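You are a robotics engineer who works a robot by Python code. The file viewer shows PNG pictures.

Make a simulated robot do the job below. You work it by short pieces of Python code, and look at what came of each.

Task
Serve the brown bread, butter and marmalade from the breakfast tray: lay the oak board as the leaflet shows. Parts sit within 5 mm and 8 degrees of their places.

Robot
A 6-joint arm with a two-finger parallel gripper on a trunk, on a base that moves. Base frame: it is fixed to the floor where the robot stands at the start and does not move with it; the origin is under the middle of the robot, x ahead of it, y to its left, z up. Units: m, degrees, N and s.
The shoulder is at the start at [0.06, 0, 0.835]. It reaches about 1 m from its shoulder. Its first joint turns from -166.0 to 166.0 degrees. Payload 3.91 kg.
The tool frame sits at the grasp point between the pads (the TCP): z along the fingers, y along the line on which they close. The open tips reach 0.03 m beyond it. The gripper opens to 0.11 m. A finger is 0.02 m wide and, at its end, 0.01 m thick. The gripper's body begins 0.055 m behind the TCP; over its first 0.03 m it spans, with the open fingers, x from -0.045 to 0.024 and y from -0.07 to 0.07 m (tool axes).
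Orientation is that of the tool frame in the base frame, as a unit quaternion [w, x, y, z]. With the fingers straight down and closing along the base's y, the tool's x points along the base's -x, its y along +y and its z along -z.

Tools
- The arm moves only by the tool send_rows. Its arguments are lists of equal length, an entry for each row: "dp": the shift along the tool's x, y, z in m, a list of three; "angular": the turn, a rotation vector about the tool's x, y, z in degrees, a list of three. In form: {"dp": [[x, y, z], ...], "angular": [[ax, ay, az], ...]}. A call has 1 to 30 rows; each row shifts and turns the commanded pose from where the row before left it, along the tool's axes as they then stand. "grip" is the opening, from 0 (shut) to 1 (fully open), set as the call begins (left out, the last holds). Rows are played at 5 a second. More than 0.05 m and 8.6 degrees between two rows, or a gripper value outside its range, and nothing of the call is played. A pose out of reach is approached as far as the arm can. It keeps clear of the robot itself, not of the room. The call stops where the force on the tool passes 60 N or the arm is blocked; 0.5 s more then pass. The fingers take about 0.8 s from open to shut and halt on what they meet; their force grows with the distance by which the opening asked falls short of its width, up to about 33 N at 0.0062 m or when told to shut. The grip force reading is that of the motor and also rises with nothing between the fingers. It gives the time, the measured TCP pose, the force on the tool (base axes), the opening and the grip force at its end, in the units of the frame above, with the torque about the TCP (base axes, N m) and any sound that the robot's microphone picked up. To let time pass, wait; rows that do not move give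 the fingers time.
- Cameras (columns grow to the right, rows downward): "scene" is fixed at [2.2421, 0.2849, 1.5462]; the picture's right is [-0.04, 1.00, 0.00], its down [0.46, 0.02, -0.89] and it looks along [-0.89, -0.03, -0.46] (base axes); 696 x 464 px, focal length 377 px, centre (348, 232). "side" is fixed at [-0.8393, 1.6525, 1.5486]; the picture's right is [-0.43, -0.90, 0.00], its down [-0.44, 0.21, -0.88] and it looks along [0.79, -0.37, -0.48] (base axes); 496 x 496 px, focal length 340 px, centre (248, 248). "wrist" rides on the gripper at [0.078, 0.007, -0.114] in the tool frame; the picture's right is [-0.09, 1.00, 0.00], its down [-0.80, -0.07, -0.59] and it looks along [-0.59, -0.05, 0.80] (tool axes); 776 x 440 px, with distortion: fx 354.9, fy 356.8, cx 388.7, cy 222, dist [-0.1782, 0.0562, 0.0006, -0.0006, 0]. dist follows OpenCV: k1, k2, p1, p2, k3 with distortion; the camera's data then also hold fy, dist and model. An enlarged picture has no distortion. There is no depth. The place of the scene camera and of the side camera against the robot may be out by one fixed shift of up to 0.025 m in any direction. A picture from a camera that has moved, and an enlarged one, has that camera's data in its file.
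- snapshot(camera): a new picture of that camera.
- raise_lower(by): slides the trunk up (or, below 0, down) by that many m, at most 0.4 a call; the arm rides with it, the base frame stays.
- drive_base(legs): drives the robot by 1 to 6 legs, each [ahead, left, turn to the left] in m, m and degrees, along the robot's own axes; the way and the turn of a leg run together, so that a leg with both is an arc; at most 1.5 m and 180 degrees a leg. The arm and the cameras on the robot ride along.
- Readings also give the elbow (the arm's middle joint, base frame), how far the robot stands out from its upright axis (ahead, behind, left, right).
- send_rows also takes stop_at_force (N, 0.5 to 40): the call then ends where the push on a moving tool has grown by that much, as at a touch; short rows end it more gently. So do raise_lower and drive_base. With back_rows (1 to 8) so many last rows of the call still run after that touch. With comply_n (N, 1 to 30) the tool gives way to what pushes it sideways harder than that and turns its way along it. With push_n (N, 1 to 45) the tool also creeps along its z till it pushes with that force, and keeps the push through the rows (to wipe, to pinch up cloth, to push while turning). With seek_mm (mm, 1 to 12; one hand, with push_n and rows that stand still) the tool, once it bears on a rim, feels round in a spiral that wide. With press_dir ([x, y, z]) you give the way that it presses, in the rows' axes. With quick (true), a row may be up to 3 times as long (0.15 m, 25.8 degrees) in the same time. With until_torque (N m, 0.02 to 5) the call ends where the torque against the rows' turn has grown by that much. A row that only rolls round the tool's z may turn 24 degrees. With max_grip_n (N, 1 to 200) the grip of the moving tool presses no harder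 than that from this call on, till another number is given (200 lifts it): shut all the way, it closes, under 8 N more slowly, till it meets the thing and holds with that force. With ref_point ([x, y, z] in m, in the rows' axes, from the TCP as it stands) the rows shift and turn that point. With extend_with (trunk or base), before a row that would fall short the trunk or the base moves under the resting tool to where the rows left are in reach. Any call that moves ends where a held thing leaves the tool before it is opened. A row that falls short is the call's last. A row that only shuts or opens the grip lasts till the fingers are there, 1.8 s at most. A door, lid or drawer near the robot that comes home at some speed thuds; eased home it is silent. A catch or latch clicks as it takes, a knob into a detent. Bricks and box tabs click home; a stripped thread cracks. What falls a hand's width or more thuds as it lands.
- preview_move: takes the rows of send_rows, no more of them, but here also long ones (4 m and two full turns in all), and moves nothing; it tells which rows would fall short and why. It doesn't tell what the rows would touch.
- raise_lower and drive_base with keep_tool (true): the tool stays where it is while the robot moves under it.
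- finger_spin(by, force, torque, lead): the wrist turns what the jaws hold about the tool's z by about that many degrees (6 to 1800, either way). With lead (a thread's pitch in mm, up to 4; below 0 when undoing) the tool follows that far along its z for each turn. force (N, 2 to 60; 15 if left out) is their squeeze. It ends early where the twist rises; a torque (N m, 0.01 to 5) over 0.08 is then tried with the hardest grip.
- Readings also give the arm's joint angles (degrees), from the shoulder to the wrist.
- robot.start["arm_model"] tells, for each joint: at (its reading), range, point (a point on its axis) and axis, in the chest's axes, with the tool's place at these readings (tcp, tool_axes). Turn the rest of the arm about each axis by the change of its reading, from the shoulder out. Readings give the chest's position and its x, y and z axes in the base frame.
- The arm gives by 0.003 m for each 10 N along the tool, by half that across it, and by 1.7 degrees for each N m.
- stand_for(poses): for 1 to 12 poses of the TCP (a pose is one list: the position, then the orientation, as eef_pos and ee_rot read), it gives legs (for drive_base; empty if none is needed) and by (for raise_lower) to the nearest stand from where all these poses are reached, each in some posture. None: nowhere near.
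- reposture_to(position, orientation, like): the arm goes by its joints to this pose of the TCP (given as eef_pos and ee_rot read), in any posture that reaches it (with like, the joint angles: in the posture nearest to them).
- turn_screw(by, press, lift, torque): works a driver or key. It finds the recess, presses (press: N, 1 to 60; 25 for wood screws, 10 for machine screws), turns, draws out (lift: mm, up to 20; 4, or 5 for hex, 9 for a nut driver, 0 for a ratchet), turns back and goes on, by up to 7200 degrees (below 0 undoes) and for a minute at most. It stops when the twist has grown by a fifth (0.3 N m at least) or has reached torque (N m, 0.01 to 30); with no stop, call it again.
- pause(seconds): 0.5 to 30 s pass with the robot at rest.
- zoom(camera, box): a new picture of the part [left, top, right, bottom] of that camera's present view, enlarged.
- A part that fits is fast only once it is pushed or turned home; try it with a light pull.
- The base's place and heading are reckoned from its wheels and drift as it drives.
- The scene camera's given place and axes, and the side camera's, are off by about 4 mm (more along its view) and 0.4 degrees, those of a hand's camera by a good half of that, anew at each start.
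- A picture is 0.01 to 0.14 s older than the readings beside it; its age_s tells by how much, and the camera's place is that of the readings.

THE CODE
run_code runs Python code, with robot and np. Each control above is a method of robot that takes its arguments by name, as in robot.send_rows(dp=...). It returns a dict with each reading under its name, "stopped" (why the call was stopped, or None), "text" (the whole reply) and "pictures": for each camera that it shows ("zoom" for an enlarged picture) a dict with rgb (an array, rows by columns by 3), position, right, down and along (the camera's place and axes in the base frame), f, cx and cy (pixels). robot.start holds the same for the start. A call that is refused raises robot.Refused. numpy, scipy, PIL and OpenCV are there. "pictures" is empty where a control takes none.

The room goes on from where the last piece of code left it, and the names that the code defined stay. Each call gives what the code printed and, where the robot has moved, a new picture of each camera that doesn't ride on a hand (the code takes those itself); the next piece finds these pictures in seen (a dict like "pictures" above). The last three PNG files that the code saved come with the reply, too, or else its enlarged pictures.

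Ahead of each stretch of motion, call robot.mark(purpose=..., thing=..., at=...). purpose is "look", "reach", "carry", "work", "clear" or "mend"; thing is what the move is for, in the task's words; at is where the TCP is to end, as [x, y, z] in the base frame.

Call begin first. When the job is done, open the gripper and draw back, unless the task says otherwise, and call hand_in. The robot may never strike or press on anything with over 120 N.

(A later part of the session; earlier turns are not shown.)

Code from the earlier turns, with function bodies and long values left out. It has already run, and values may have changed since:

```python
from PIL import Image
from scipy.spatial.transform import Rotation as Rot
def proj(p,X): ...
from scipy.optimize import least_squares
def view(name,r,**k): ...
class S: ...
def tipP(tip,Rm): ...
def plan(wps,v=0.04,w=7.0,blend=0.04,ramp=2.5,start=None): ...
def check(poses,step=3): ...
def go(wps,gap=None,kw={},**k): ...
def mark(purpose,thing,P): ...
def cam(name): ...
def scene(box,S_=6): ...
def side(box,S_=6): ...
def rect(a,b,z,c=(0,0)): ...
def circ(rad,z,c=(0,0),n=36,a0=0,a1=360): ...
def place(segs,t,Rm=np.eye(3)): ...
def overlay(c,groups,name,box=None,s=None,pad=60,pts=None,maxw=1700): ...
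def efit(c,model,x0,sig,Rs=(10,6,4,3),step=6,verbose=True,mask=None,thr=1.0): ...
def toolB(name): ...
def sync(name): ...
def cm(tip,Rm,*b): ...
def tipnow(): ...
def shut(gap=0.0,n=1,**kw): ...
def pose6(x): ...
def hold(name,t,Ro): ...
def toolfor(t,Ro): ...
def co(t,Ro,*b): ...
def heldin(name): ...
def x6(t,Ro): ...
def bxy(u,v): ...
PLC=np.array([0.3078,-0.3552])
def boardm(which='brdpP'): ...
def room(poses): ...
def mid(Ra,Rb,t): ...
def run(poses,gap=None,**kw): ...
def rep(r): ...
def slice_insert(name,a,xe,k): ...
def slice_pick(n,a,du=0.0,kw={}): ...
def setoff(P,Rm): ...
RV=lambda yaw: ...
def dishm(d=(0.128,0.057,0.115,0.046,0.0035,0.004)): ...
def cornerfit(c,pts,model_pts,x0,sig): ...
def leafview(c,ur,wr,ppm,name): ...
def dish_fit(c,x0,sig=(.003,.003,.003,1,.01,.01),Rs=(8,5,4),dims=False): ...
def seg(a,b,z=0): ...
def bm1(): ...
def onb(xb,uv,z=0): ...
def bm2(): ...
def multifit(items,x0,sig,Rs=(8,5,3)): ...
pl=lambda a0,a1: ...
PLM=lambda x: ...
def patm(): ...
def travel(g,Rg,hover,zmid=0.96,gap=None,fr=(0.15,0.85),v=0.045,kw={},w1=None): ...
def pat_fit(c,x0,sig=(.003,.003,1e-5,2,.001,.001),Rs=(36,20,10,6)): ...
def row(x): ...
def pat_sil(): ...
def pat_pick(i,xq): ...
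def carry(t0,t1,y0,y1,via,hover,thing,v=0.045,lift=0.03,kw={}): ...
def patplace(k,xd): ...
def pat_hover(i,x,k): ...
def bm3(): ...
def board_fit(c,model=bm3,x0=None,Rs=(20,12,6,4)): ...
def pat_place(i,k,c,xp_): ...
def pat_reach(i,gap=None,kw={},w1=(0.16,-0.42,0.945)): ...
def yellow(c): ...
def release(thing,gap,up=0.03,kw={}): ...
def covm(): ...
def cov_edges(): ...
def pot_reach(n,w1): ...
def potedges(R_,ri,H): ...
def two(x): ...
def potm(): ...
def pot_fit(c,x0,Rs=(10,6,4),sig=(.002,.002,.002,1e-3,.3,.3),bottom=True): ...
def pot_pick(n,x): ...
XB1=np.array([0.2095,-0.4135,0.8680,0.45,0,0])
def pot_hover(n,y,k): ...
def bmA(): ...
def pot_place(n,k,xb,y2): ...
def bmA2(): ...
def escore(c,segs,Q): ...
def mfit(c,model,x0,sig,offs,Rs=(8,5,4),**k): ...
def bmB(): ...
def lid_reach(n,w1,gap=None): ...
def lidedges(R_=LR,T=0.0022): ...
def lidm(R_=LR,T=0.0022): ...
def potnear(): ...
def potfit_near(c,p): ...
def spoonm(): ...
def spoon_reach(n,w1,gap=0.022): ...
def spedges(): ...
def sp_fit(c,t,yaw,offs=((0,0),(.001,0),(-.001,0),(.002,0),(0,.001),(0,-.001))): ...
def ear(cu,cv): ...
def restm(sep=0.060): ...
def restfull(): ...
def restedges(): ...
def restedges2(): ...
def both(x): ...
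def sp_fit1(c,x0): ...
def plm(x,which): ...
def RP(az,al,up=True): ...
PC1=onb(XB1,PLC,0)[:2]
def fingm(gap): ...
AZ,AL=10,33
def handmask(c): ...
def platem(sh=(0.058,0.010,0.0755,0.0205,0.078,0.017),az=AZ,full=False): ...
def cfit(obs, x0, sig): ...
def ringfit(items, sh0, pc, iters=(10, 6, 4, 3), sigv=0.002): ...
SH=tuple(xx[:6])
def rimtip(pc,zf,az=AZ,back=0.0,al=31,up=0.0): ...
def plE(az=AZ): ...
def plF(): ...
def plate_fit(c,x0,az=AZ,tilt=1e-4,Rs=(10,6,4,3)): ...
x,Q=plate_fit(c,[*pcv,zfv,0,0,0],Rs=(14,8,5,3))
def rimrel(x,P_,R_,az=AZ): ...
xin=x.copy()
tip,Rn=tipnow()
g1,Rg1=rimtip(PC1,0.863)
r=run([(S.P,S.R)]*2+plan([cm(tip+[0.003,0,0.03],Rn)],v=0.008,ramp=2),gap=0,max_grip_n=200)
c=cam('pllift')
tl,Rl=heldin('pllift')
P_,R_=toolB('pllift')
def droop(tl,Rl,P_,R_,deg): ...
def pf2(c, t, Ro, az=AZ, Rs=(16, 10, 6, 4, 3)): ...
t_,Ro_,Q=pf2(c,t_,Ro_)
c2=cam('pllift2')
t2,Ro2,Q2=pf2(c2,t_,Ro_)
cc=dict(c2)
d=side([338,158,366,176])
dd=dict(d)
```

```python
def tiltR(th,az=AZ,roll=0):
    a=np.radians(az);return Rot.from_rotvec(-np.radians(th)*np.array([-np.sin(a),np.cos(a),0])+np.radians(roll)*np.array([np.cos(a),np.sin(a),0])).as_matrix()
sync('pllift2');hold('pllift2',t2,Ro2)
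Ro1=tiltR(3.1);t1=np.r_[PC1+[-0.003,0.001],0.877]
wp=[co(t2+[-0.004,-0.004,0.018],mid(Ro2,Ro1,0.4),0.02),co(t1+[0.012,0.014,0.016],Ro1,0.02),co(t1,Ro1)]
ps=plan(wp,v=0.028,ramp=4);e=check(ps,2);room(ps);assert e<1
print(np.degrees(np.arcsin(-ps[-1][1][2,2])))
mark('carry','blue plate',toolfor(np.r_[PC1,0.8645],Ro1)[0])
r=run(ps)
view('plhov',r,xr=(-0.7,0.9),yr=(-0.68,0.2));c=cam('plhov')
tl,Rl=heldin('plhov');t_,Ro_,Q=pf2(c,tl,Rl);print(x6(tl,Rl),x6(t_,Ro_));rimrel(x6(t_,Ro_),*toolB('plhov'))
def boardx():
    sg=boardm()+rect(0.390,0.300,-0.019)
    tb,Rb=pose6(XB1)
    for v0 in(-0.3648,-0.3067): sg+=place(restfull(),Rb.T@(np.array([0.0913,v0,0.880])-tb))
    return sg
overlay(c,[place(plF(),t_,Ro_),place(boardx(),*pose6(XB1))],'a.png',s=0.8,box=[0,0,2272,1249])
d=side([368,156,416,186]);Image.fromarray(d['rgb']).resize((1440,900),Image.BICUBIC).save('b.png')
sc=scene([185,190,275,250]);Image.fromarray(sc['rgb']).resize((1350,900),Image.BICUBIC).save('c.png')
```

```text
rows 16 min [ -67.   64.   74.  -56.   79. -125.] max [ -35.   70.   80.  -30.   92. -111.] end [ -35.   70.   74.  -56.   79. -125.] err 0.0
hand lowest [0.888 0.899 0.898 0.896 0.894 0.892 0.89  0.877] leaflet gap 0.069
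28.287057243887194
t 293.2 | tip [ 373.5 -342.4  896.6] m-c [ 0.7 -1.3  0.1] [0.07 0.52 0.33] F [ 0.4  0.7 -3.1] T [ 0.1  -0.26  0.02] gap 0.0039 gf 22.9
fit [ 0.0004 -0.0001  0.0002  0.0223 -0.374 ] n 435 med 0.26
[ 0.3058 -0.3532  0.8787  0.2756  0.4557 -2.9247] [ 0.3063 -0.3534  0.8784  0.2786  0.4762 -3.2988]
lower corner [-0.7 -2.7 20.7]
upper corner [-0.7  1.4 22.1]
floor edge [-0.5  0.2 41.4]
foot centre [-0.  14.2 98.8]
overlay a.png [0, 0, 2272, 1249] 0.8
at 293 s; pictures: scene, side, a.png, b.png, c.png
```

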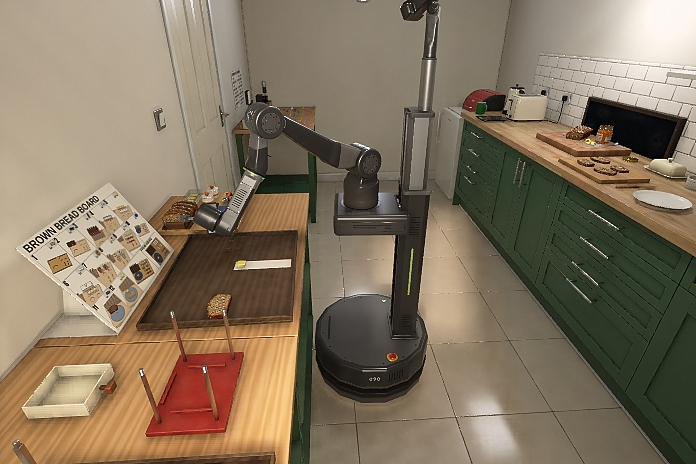

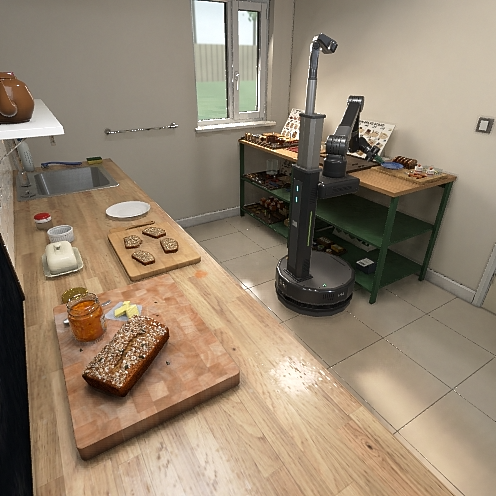

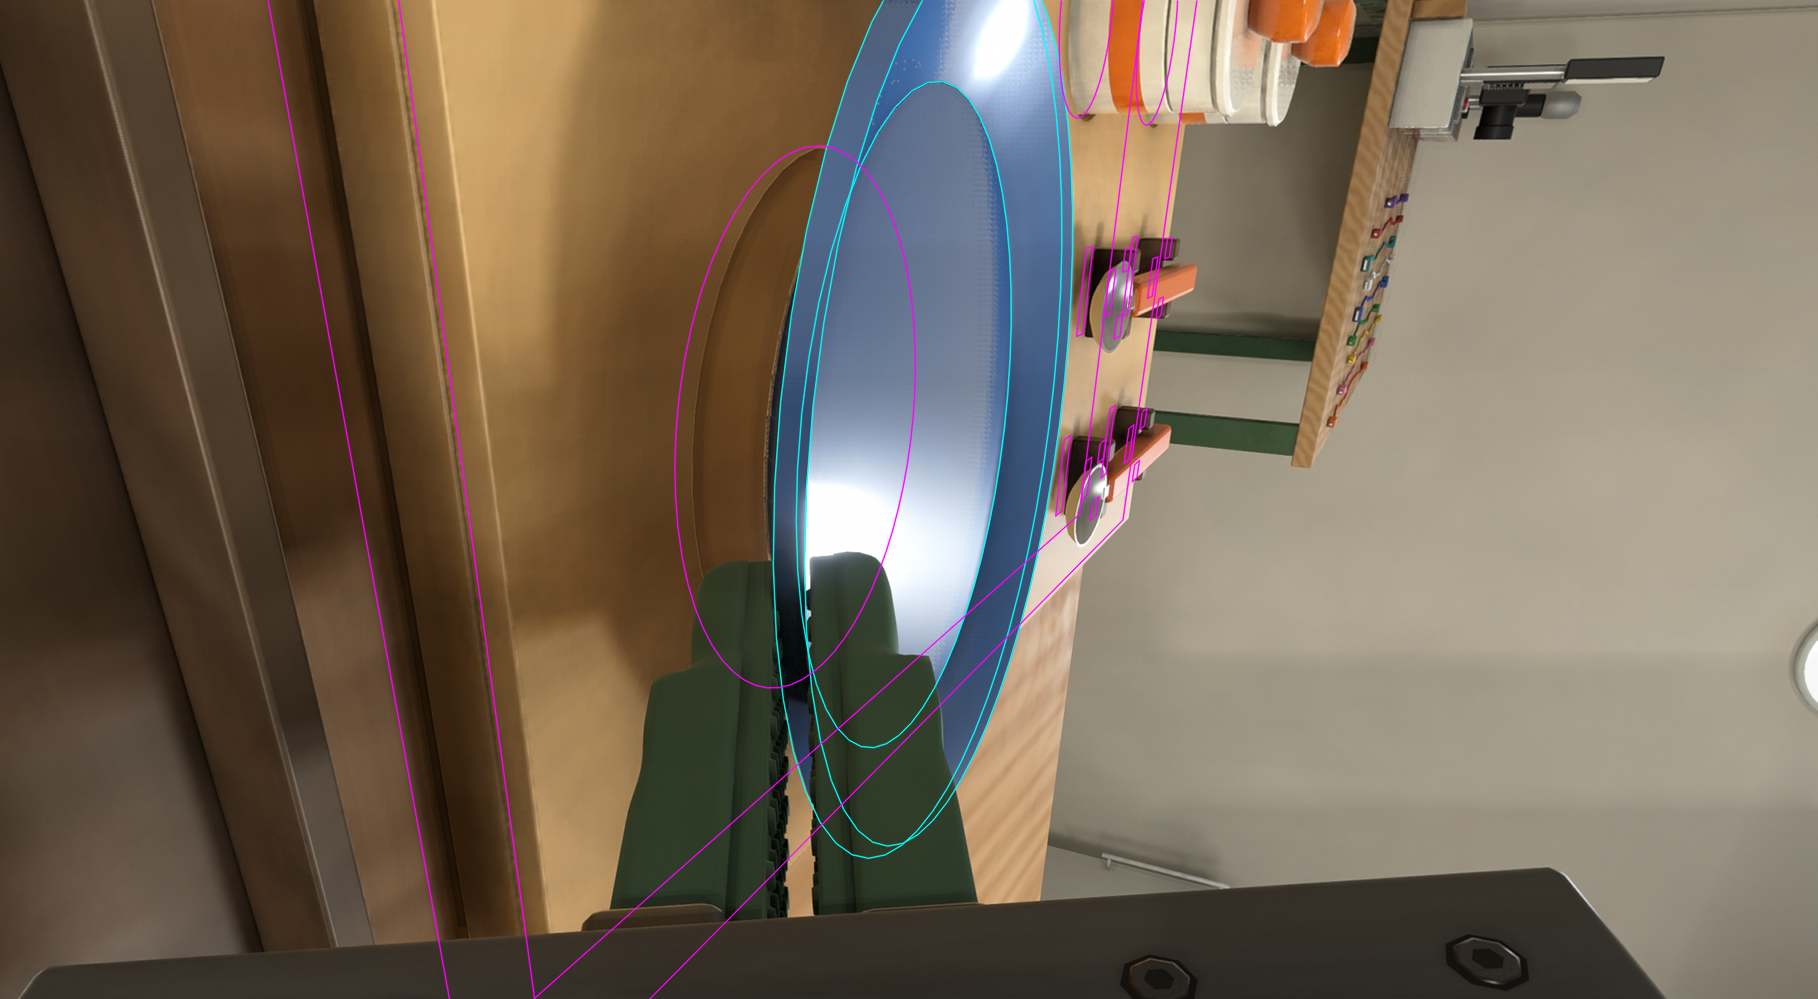

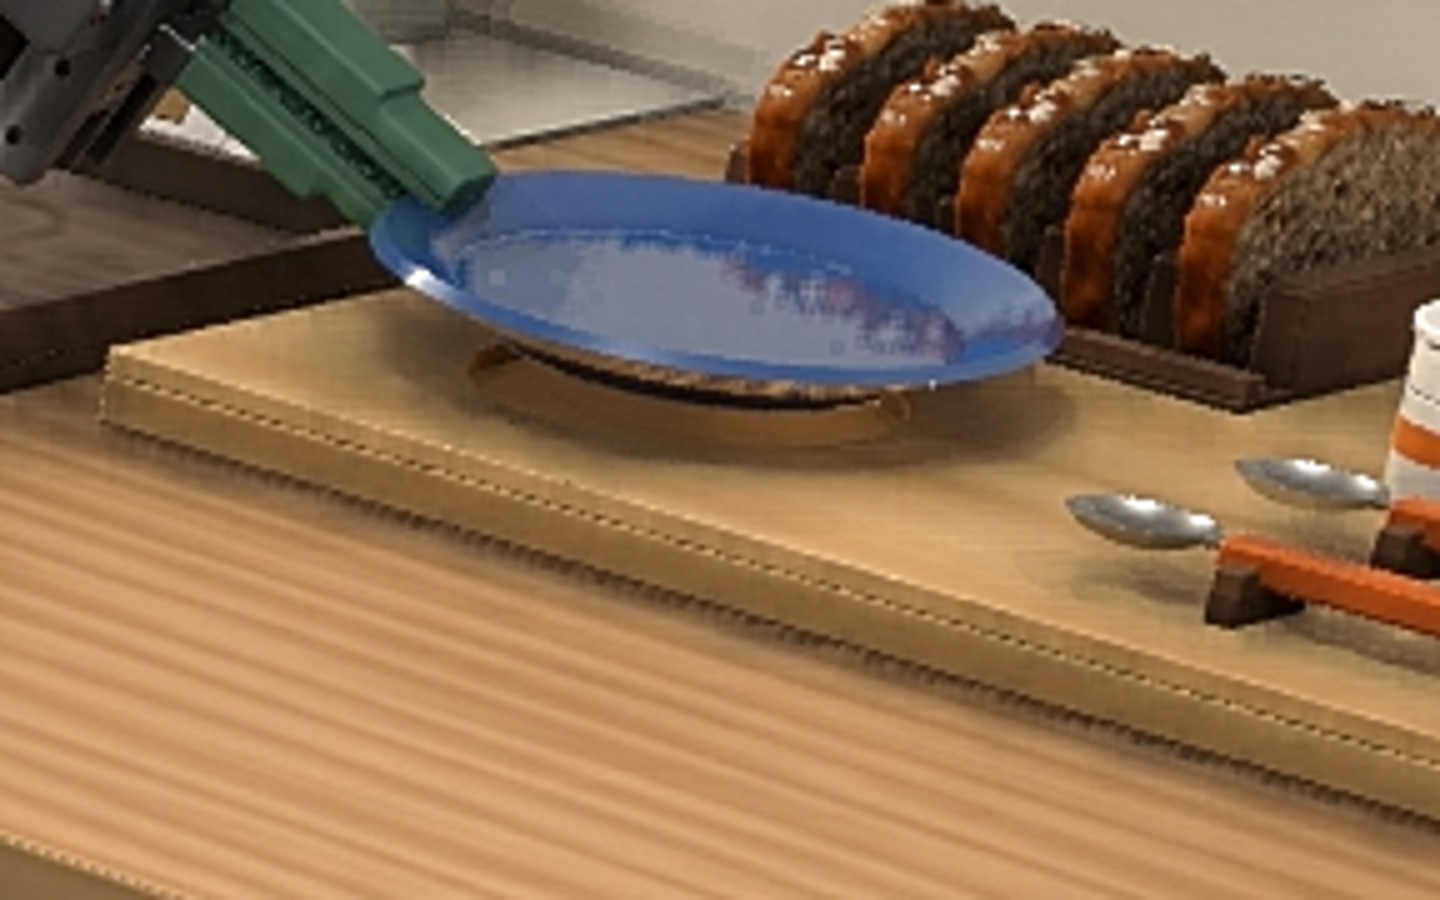

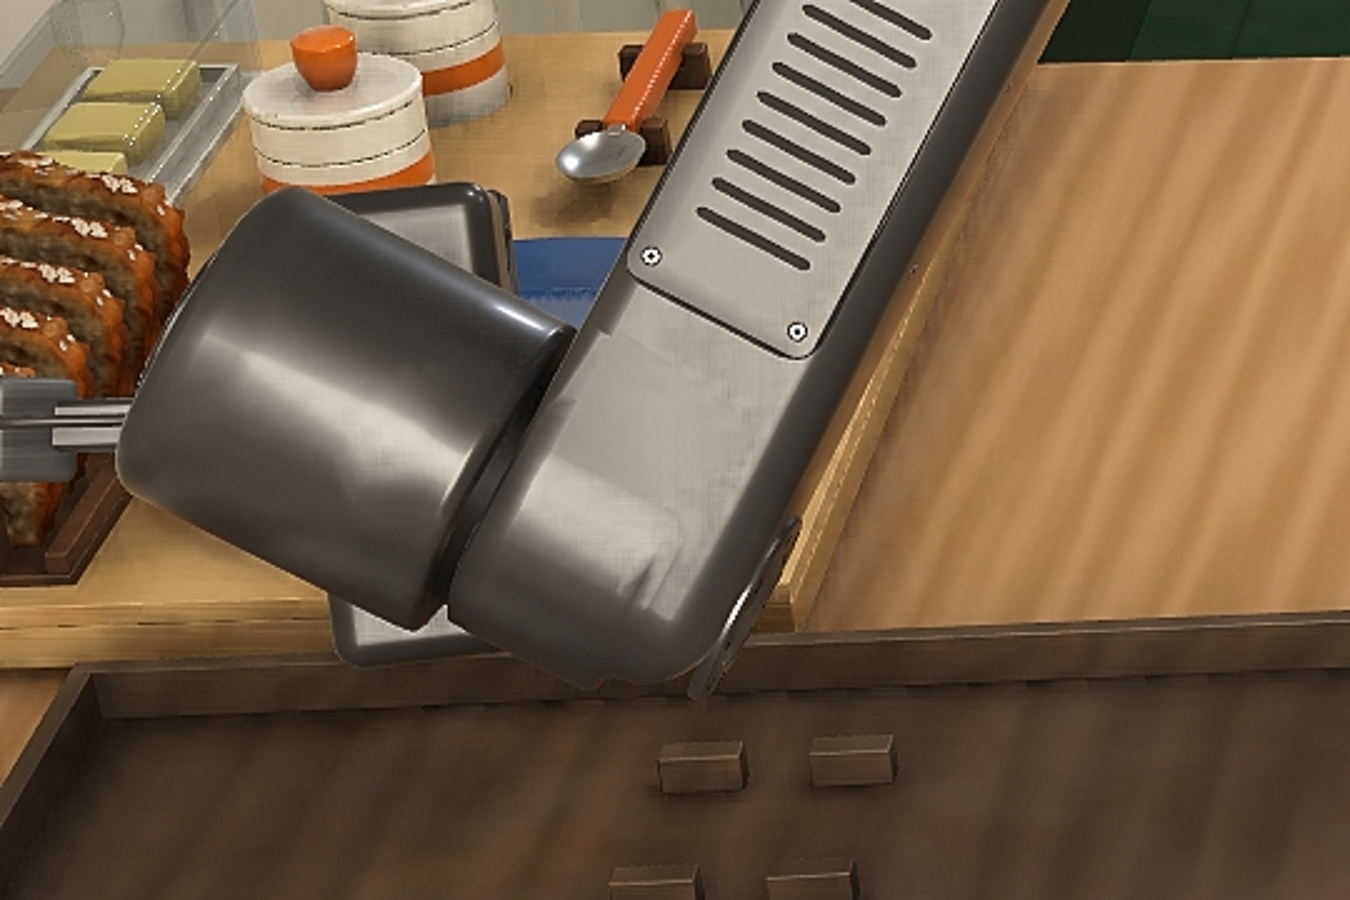

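```python
pl_b=bxy(*PLC)
def bmP(): return circ(0.0493,0,pl_b,a0=-75,a1=-3,n=18)+[seg((0.1945,0.02),(0.1945,0.135),-0.0003),seg((-0.19,0.15),(-0.09,0.15),-0.0003),seg((-0.195,0.115),(-0.195,0.145),-0.0003),seg((-0.195,0.0),(-0.195,0.035),-0.0003),seg((-0.195,0.07),(-0.195,0.09),-0.0003)]
obs=[]
# manual start from picked pixels
def dist_seg(c,sg,uv):
    sg=np.array(sg);A=proj(c,sg[:,0]);B=proj(c,sg[:,1]);d=B-A;tt=np.clip(((uv-A)*d).sum(-1)/(d*d).sum(-1),0,1);e=np.linalg.norm(uv-A-tt[:,None]*d,axis=1);j=e.argmin();n=np.array([-d[j,1],d[j,0]])/np.linalg.norm(d[j]);return (uv-A[j])@n
pk=[(circ(0.0493,0,pl_b,n=180),(693,450)),(circ(0.0493,0,pl_b,n=180),(730,230)),(circ(0.0493,0,pl_b,n=180),(812,150)),([seg((0.1945,-0.1),(0.1945,0.15),-0.0003)],(428,5)),([seg((0.1945,-0.1),(0.1945,0.15),-0.0003)],(547,925)),([seg((-0.195,0.15),(0,0.15))],(1040,600)),([seg((-0.195,0.0),(-0.195,0.15))],(1178,170)),([seg((-0.195,0.0),(-0.195,0.15))],(1132,500))]
x0=np.array(XB1,float);sg_=np.array([.006,.004,.003,.2,.15,.15])
s=least_squares(lambda y:np.r_[[dist_seg(c,place(m,*pose6(x0+y*sg_)),np.array(p)/0.8)/2 for m,p in pk],y],np.zeros(6));xs_=x0+s.x*sg_;print(xs_,(s.fun*2).round(1))
xb,Q=efit(c,lambda x:place(bmP(),*pose6(x)),xs_,[.003,.003,.002,.2,.15,.15],Rs=(5,4,3),mask=handmask(c))
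rc=onb(xb,PLC,0);print('recess',rc,'plate',t_,'diff',rc-t_)
overlay(c,[place(plF()+circ(0.048,0,n=48),t_,Ro_),place(boardx(),*pose6(xb))],'a.png',s=1.2,box=[450,0,1600,1200],pts=Q)
dS=side([372,158,410,180])
xr,Q=efit(dS,lambda x:circ(0.0493,0.868,x[:2],24,a0=20,a1=235),[0.3087,-0.354],[.004,.004],Rs=(6,4,3),step=3)
xpS,Q2=efit(dS,lambda x:place(circ(SH[2],SH[3],n=24,a0=-120,a1=-10)+circ(SH[4],SH[5],n=24,a0=20,a1=235),x[:3],Ro_),t_+[0.004,0,0],[.004,.004,.001],Rs=(6,4,3),step=3)
overlay(dS,[circ(0.0493,0.868,xr[:2],48),place(plF()+circ(0.048,0,n=48),xpS,Ro_)],'b.png',s=7,box=[0,0,dS['rgb'].shape[1],dS['rgb'].shape[0]],pts=np.r_[Q,Q2])
print(xr-xpS[:2])
```

```text
[ 0.2041 -0.4141  0.8675  0.6292  0.1106  0.2457] [-5.3  7.2 -3.8  0.3 -0.   2.1 -1.5 -2.4 -1.8 -0.3 -0.3  1.8  1.5  3.3]
fit [ 0.2063 -0.4136  0.8695  0.5221  0.0873  0.1142] n 242 med 0.2
recess [ 0.3054 -0.3529  0.8694] plate [ 0.3063 -0.3534  0.8784] diff [-0.0009  0.0004 -0.0089]
overlay a.png [450, 0, 1600, 1200] 1.2
fit [ 0.2967 -0.3427] n 30 med 0.91
fit [ 0.3032 -0.3513  0.8781] n 62 med 0.74
overlay b.png [0, 0, 228, 132] 7
[-0.0065  0.0085]
at 293 s; pictures: a.png, b.png
```

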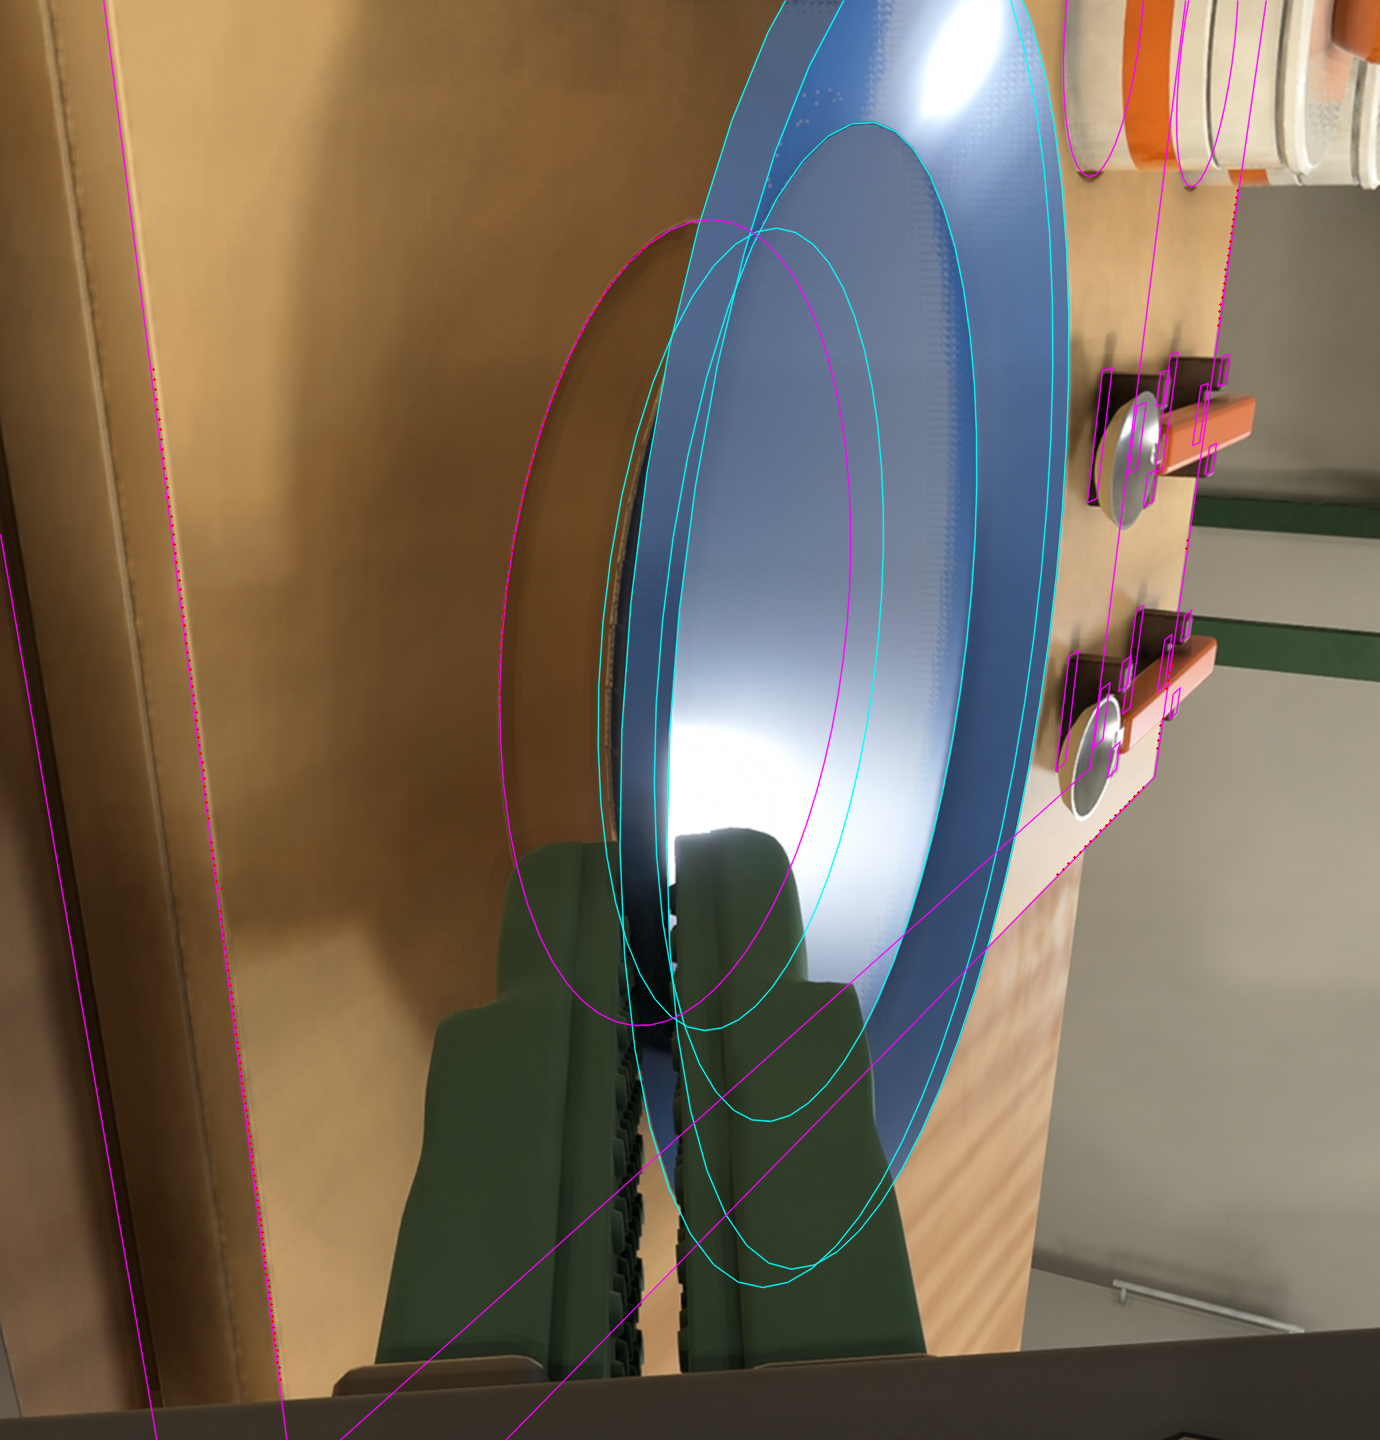

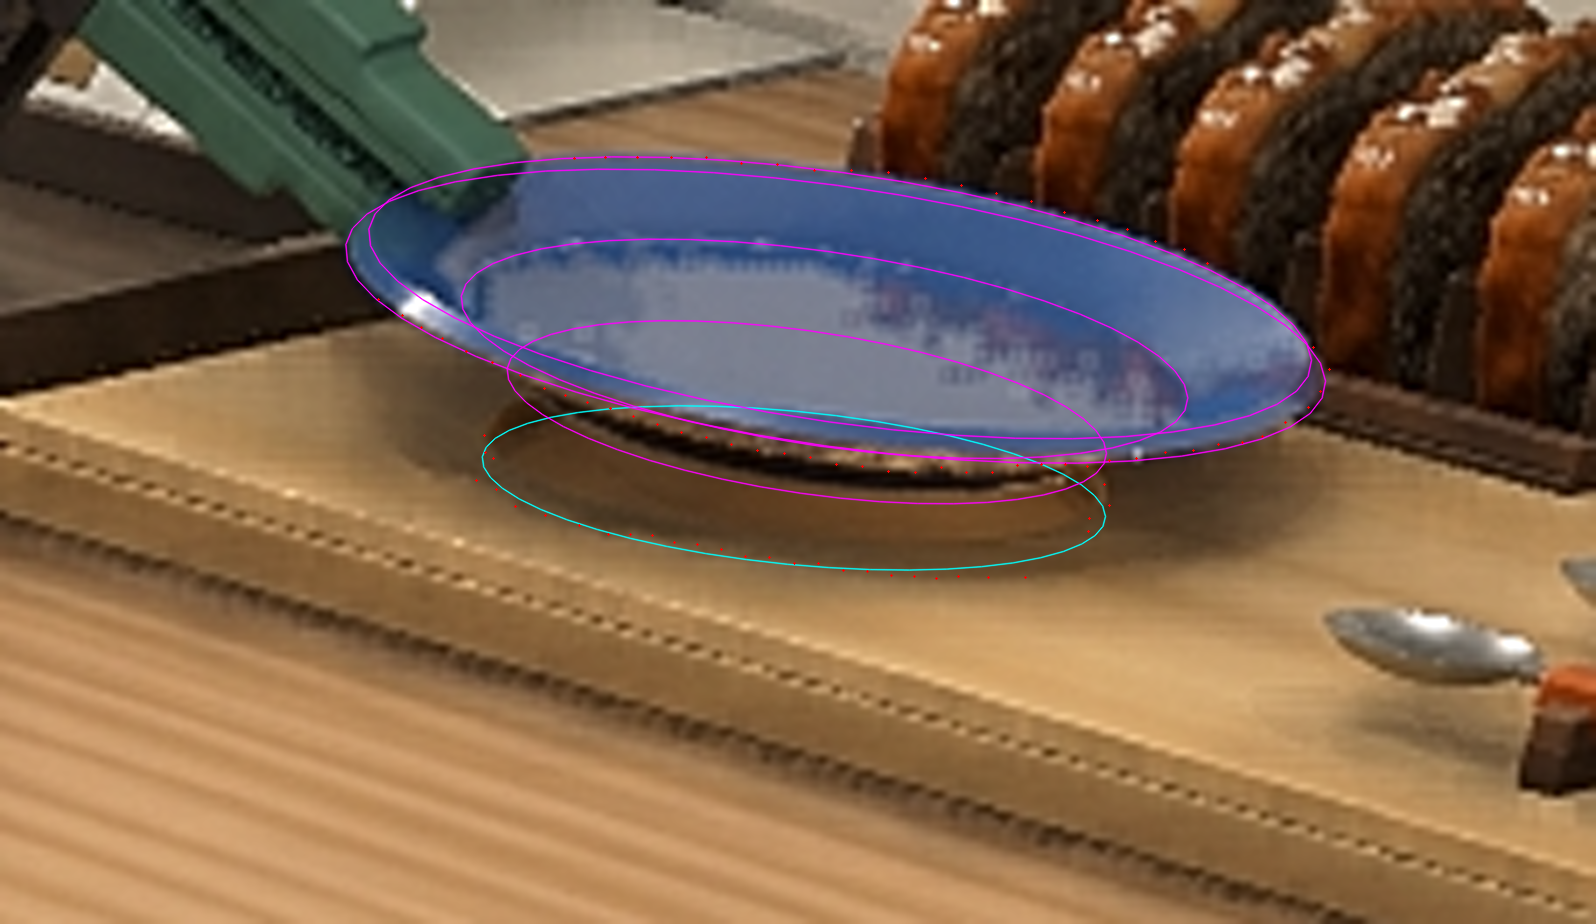

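```python
sync('plhov');hold('plhov',t_,Ro_)
Ro1=tiltR(3.3);t=np.array([0.3058,-0.3528,0.8645])
mark('carry','blue plate',toolfor(t,Ro1)[0])
r=go([co(t+[0,0,0.010],Ro1,0.002),co(t,Ro1)],v=0.003,ramp=1.2,kw=dict(stop_at_force=5))
view('pldn',r,xr=(-0.7,0.9),yr=(-0.68,0.2));c=cam('pldn')
tl,Rl=heldin('pldn');P_,R_=toolB('pldn')
best=None
for dg in(0,-1.5,-3,-4.5):
    a,b=droop(tl-0.0008*R_[:,1],Rl,P_,R_,dg);a,b,Q=pf2(c,a,b,Rs=(10,6,4,3));sc_=escore(c,place(plF(),a,b),Q)
    if best is None or sc_>best[0]: best=(sc_,a,b,Q)
_,t3,Ro3,Q=best;print(x6(tl,Rl),x6(t3,Ro3));rimrel(x6(t3,Ro3),P_,R_)
def bmP2(): return bmP()[18:]
xb2,Q2=mfit(c,lambda x:place(bmP2(),*pose6(x)),xb,[.002,.002,.002,.1,.1,.1],[(0,0,0),(.001,0,0),(-.001,0,0),(0,0,.001),(0,0,-.001)],Rs=(8,5,3),mask=handmask(c))
rc=onb(xb2,PLC,0);print('recess',rc,'diff',rc-t3)
overlay(c,[place(plF()+circ(0.048,0,n=48),t3,Ro3),place(boardx(),*pose6(xb2))],'a.png',s=1.1,box=[450,0,1600,1200],pts=Q2)
dS=side([372,158,410,180]);Image.fromarray(dS['rgb']).resize((1596,924),Image.BICUBIC).save('b.png')
```

```text
t 294.7 | tip [ 373.  -340.6  883.8] m-c [ 0.7  1.  -0.3] [0.01 0.69 0.18] F [ 0.   0.4 -2.3] T [ 0.03 -0.19 -0.03] gap 0.0039 gf 23.0
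fit [ 0.      0.      0.     -0.0127  0.0814] n 430 med 0.27
fit [-0.0022 -0.0016 -0.001  -0.1096 -0.2158] n 233 med 0.41
fit [-0.0007 -0.0017  0.0003  0.9588 -0.1441] n 223 med 0.62
fit [-0.0003 -0.0015  0.0004  0.9027  0.2703] n 220 med 0.76
[ 0.3047 -0.3525  0.8649 -0.2403  0.6445 -2.9891] [ 0.3047 -0.3525  0.865  -0.2412  0.6315 -2.9078]
lower corner [-0.7 -2.7 20.7]
upper corner [-0.7  1.4 22.1]
floor edge [-0.5  0.3 41.4]
foot centre [-0.1 14.3 98.8]
mfit [ 0.2059 -0.4134  0.8689  0.7409  0.1377  0.1199] inliers 134 of 165
recess [ 0.3047 -0.3523  0.8688] diff [0.     0.0002 0.0038]
overlay a.png [450, 0, 1600, 1200] 1.1
at 295 s; pictures: scene, side, a.png, b.png
```

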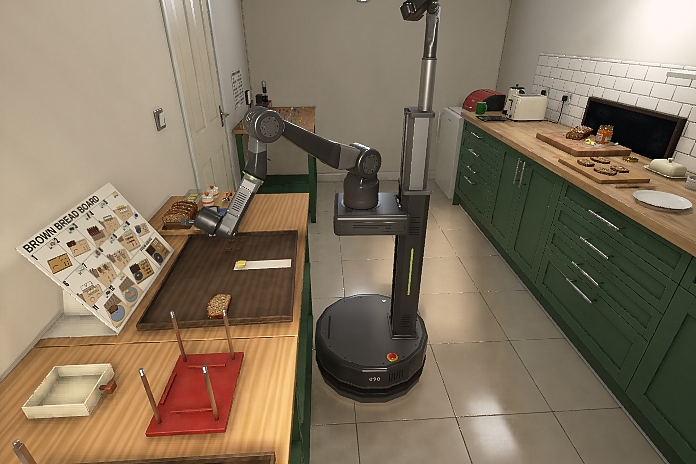

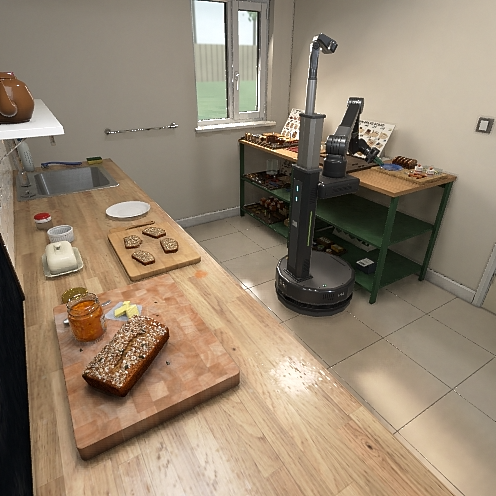

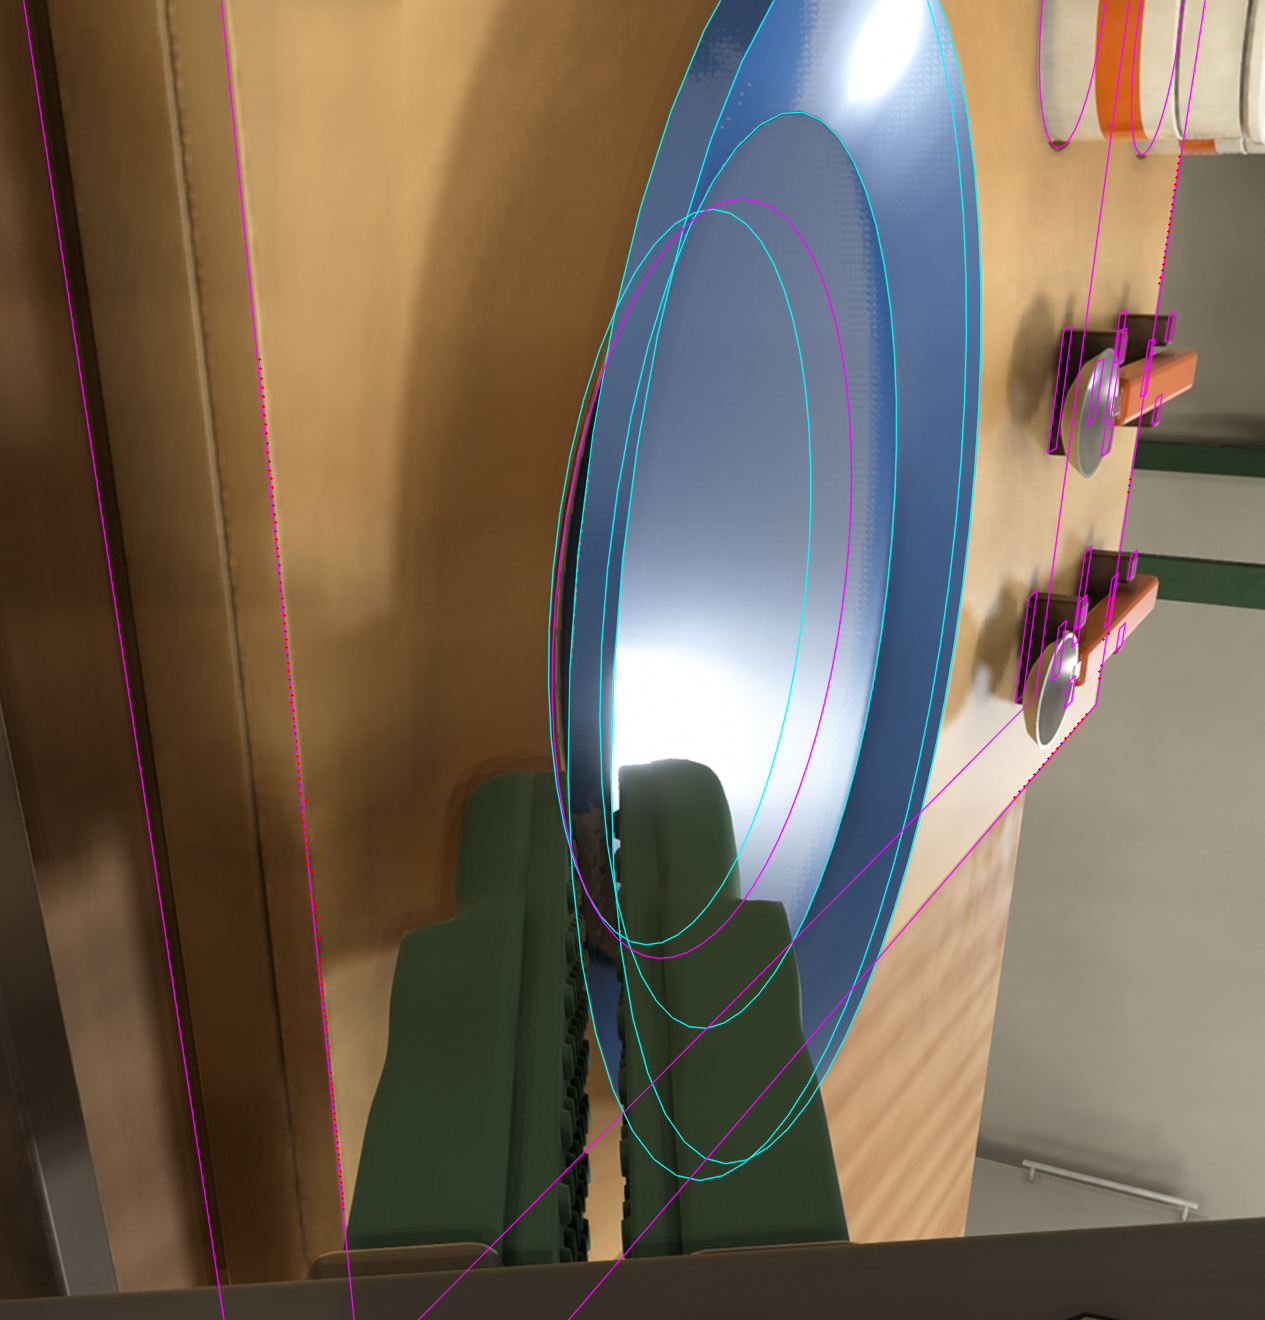

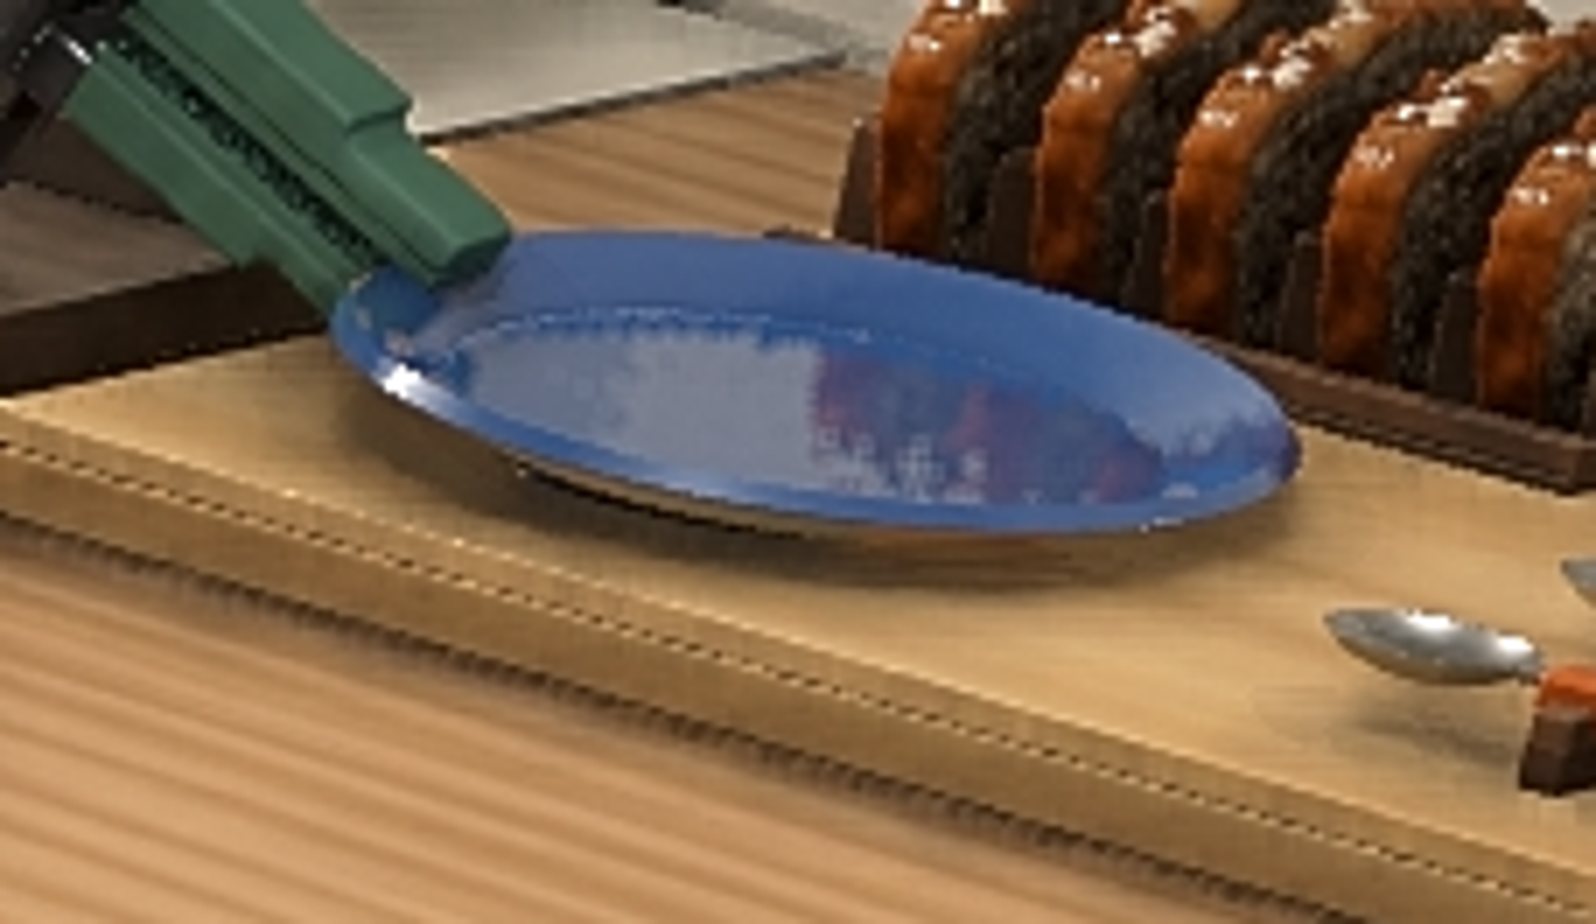

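```python
sync('pldn');tip,Rn=tipnow()
r=go([cm(tip+[0,0,-0.0022],Rn)],v=0.002,ramp=1.0,kw=dict(stop_at_force=6))
tip,Rn=tipnow();dr=np.array([np.cos(np.radians(AZ)),np.sin(np.radians(AZ)),0])
mark('clear','blue plate',tipP(tip+0.03*dr+[0,0,0.01],Rn))
r=shut(0.0076)
view('plop',r,xr=(-0.7,0.9),yr=(-0.68,0.2));c=cam('plop');P_,R_=toolB('plop')
def plate_world(c,t0,ths=(0,1,2,3),az=AZ):
    best=None
    for th in ths:
        a=t0+[0,0,0.048*np.sin(np.radians(th))];b=tiltR(th)
        try: a,b,Q=pf2(c,a,b,az=az,Rs=(14,8,5,3))
        except Exception as e: continue
        sc_=escore(c,place(plF(),a,b),Q)
        if best is None or sc_>best[0]: best=(sc_,a,b,Q)
    return best[1:]
t4,Ro4,Q=plate_world(c,np.array([0.305,-0.3525,0.8626]));print(x6(t4,Ro4));rimrel(x6(t4,Ro4),P_,R_)
overlay(c,[place(plF()+circ(0.048,0,n=48),t4,Ro4),place(boardx(),*pose6(xb2))],'a.png',s=1.1,box=[450,0,1600,1200],pts=Q)
dS=side([372,158,410,180]);Image.fromarray(dS['rgb']).resize((1596,924),Image.BICUBIC).save('b.png')
```

```text
t 295.8 | tip [ 373.6 -341.2  881.8] m-c [ 2.1  0.5 -0.1] [ 0.07  0.69 -0.04] F [ 0.7  0.3 -1.5] T [ 0.02 -0.06 -0.07] gap 0.0038 gf 22.6
t 296.5 | tip [ 372.5 -339.8  882.1] m-c [1.  1.8 0.3] [ 0.15  0.4  -0.09] F [-1.8  1.3  1.5] T [-0.01  0.12 -0.06] gap 0.0071 gf 0.1
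    ['mean force: [-1.22, 0.62, 1.88]']
fit [ 0.0073 -0.0017  0.0034  0.349  -0.5992] n 312 med 0.3
fit [-0.0019  0.0006  0.0006  0.0127 -0.2868] n 415 med 0.26
fit [-0.0016  0.0007 -0.0015 -0.1607  0.6969] n 415 med 0.26
fit [-0.0012  0.0007 -0.0036 -0.3356  1.68  ] n 415 med 0.26
[ 0.3032 -0.3519  0.8637  0.0024  0.1863 -1.2717]
lower corner [-0.8 -4.2 22.1]
upper corner [-0.8 -0.1 23.4]
floor edge [-0.5 -0.5 42.7]
foot centre [ 0.3 15.6 99.6]
overlay a.png [450, 0, 1600, 1200] 1.1
at 297 s; pictures: scene, side, a.png, b.png
```

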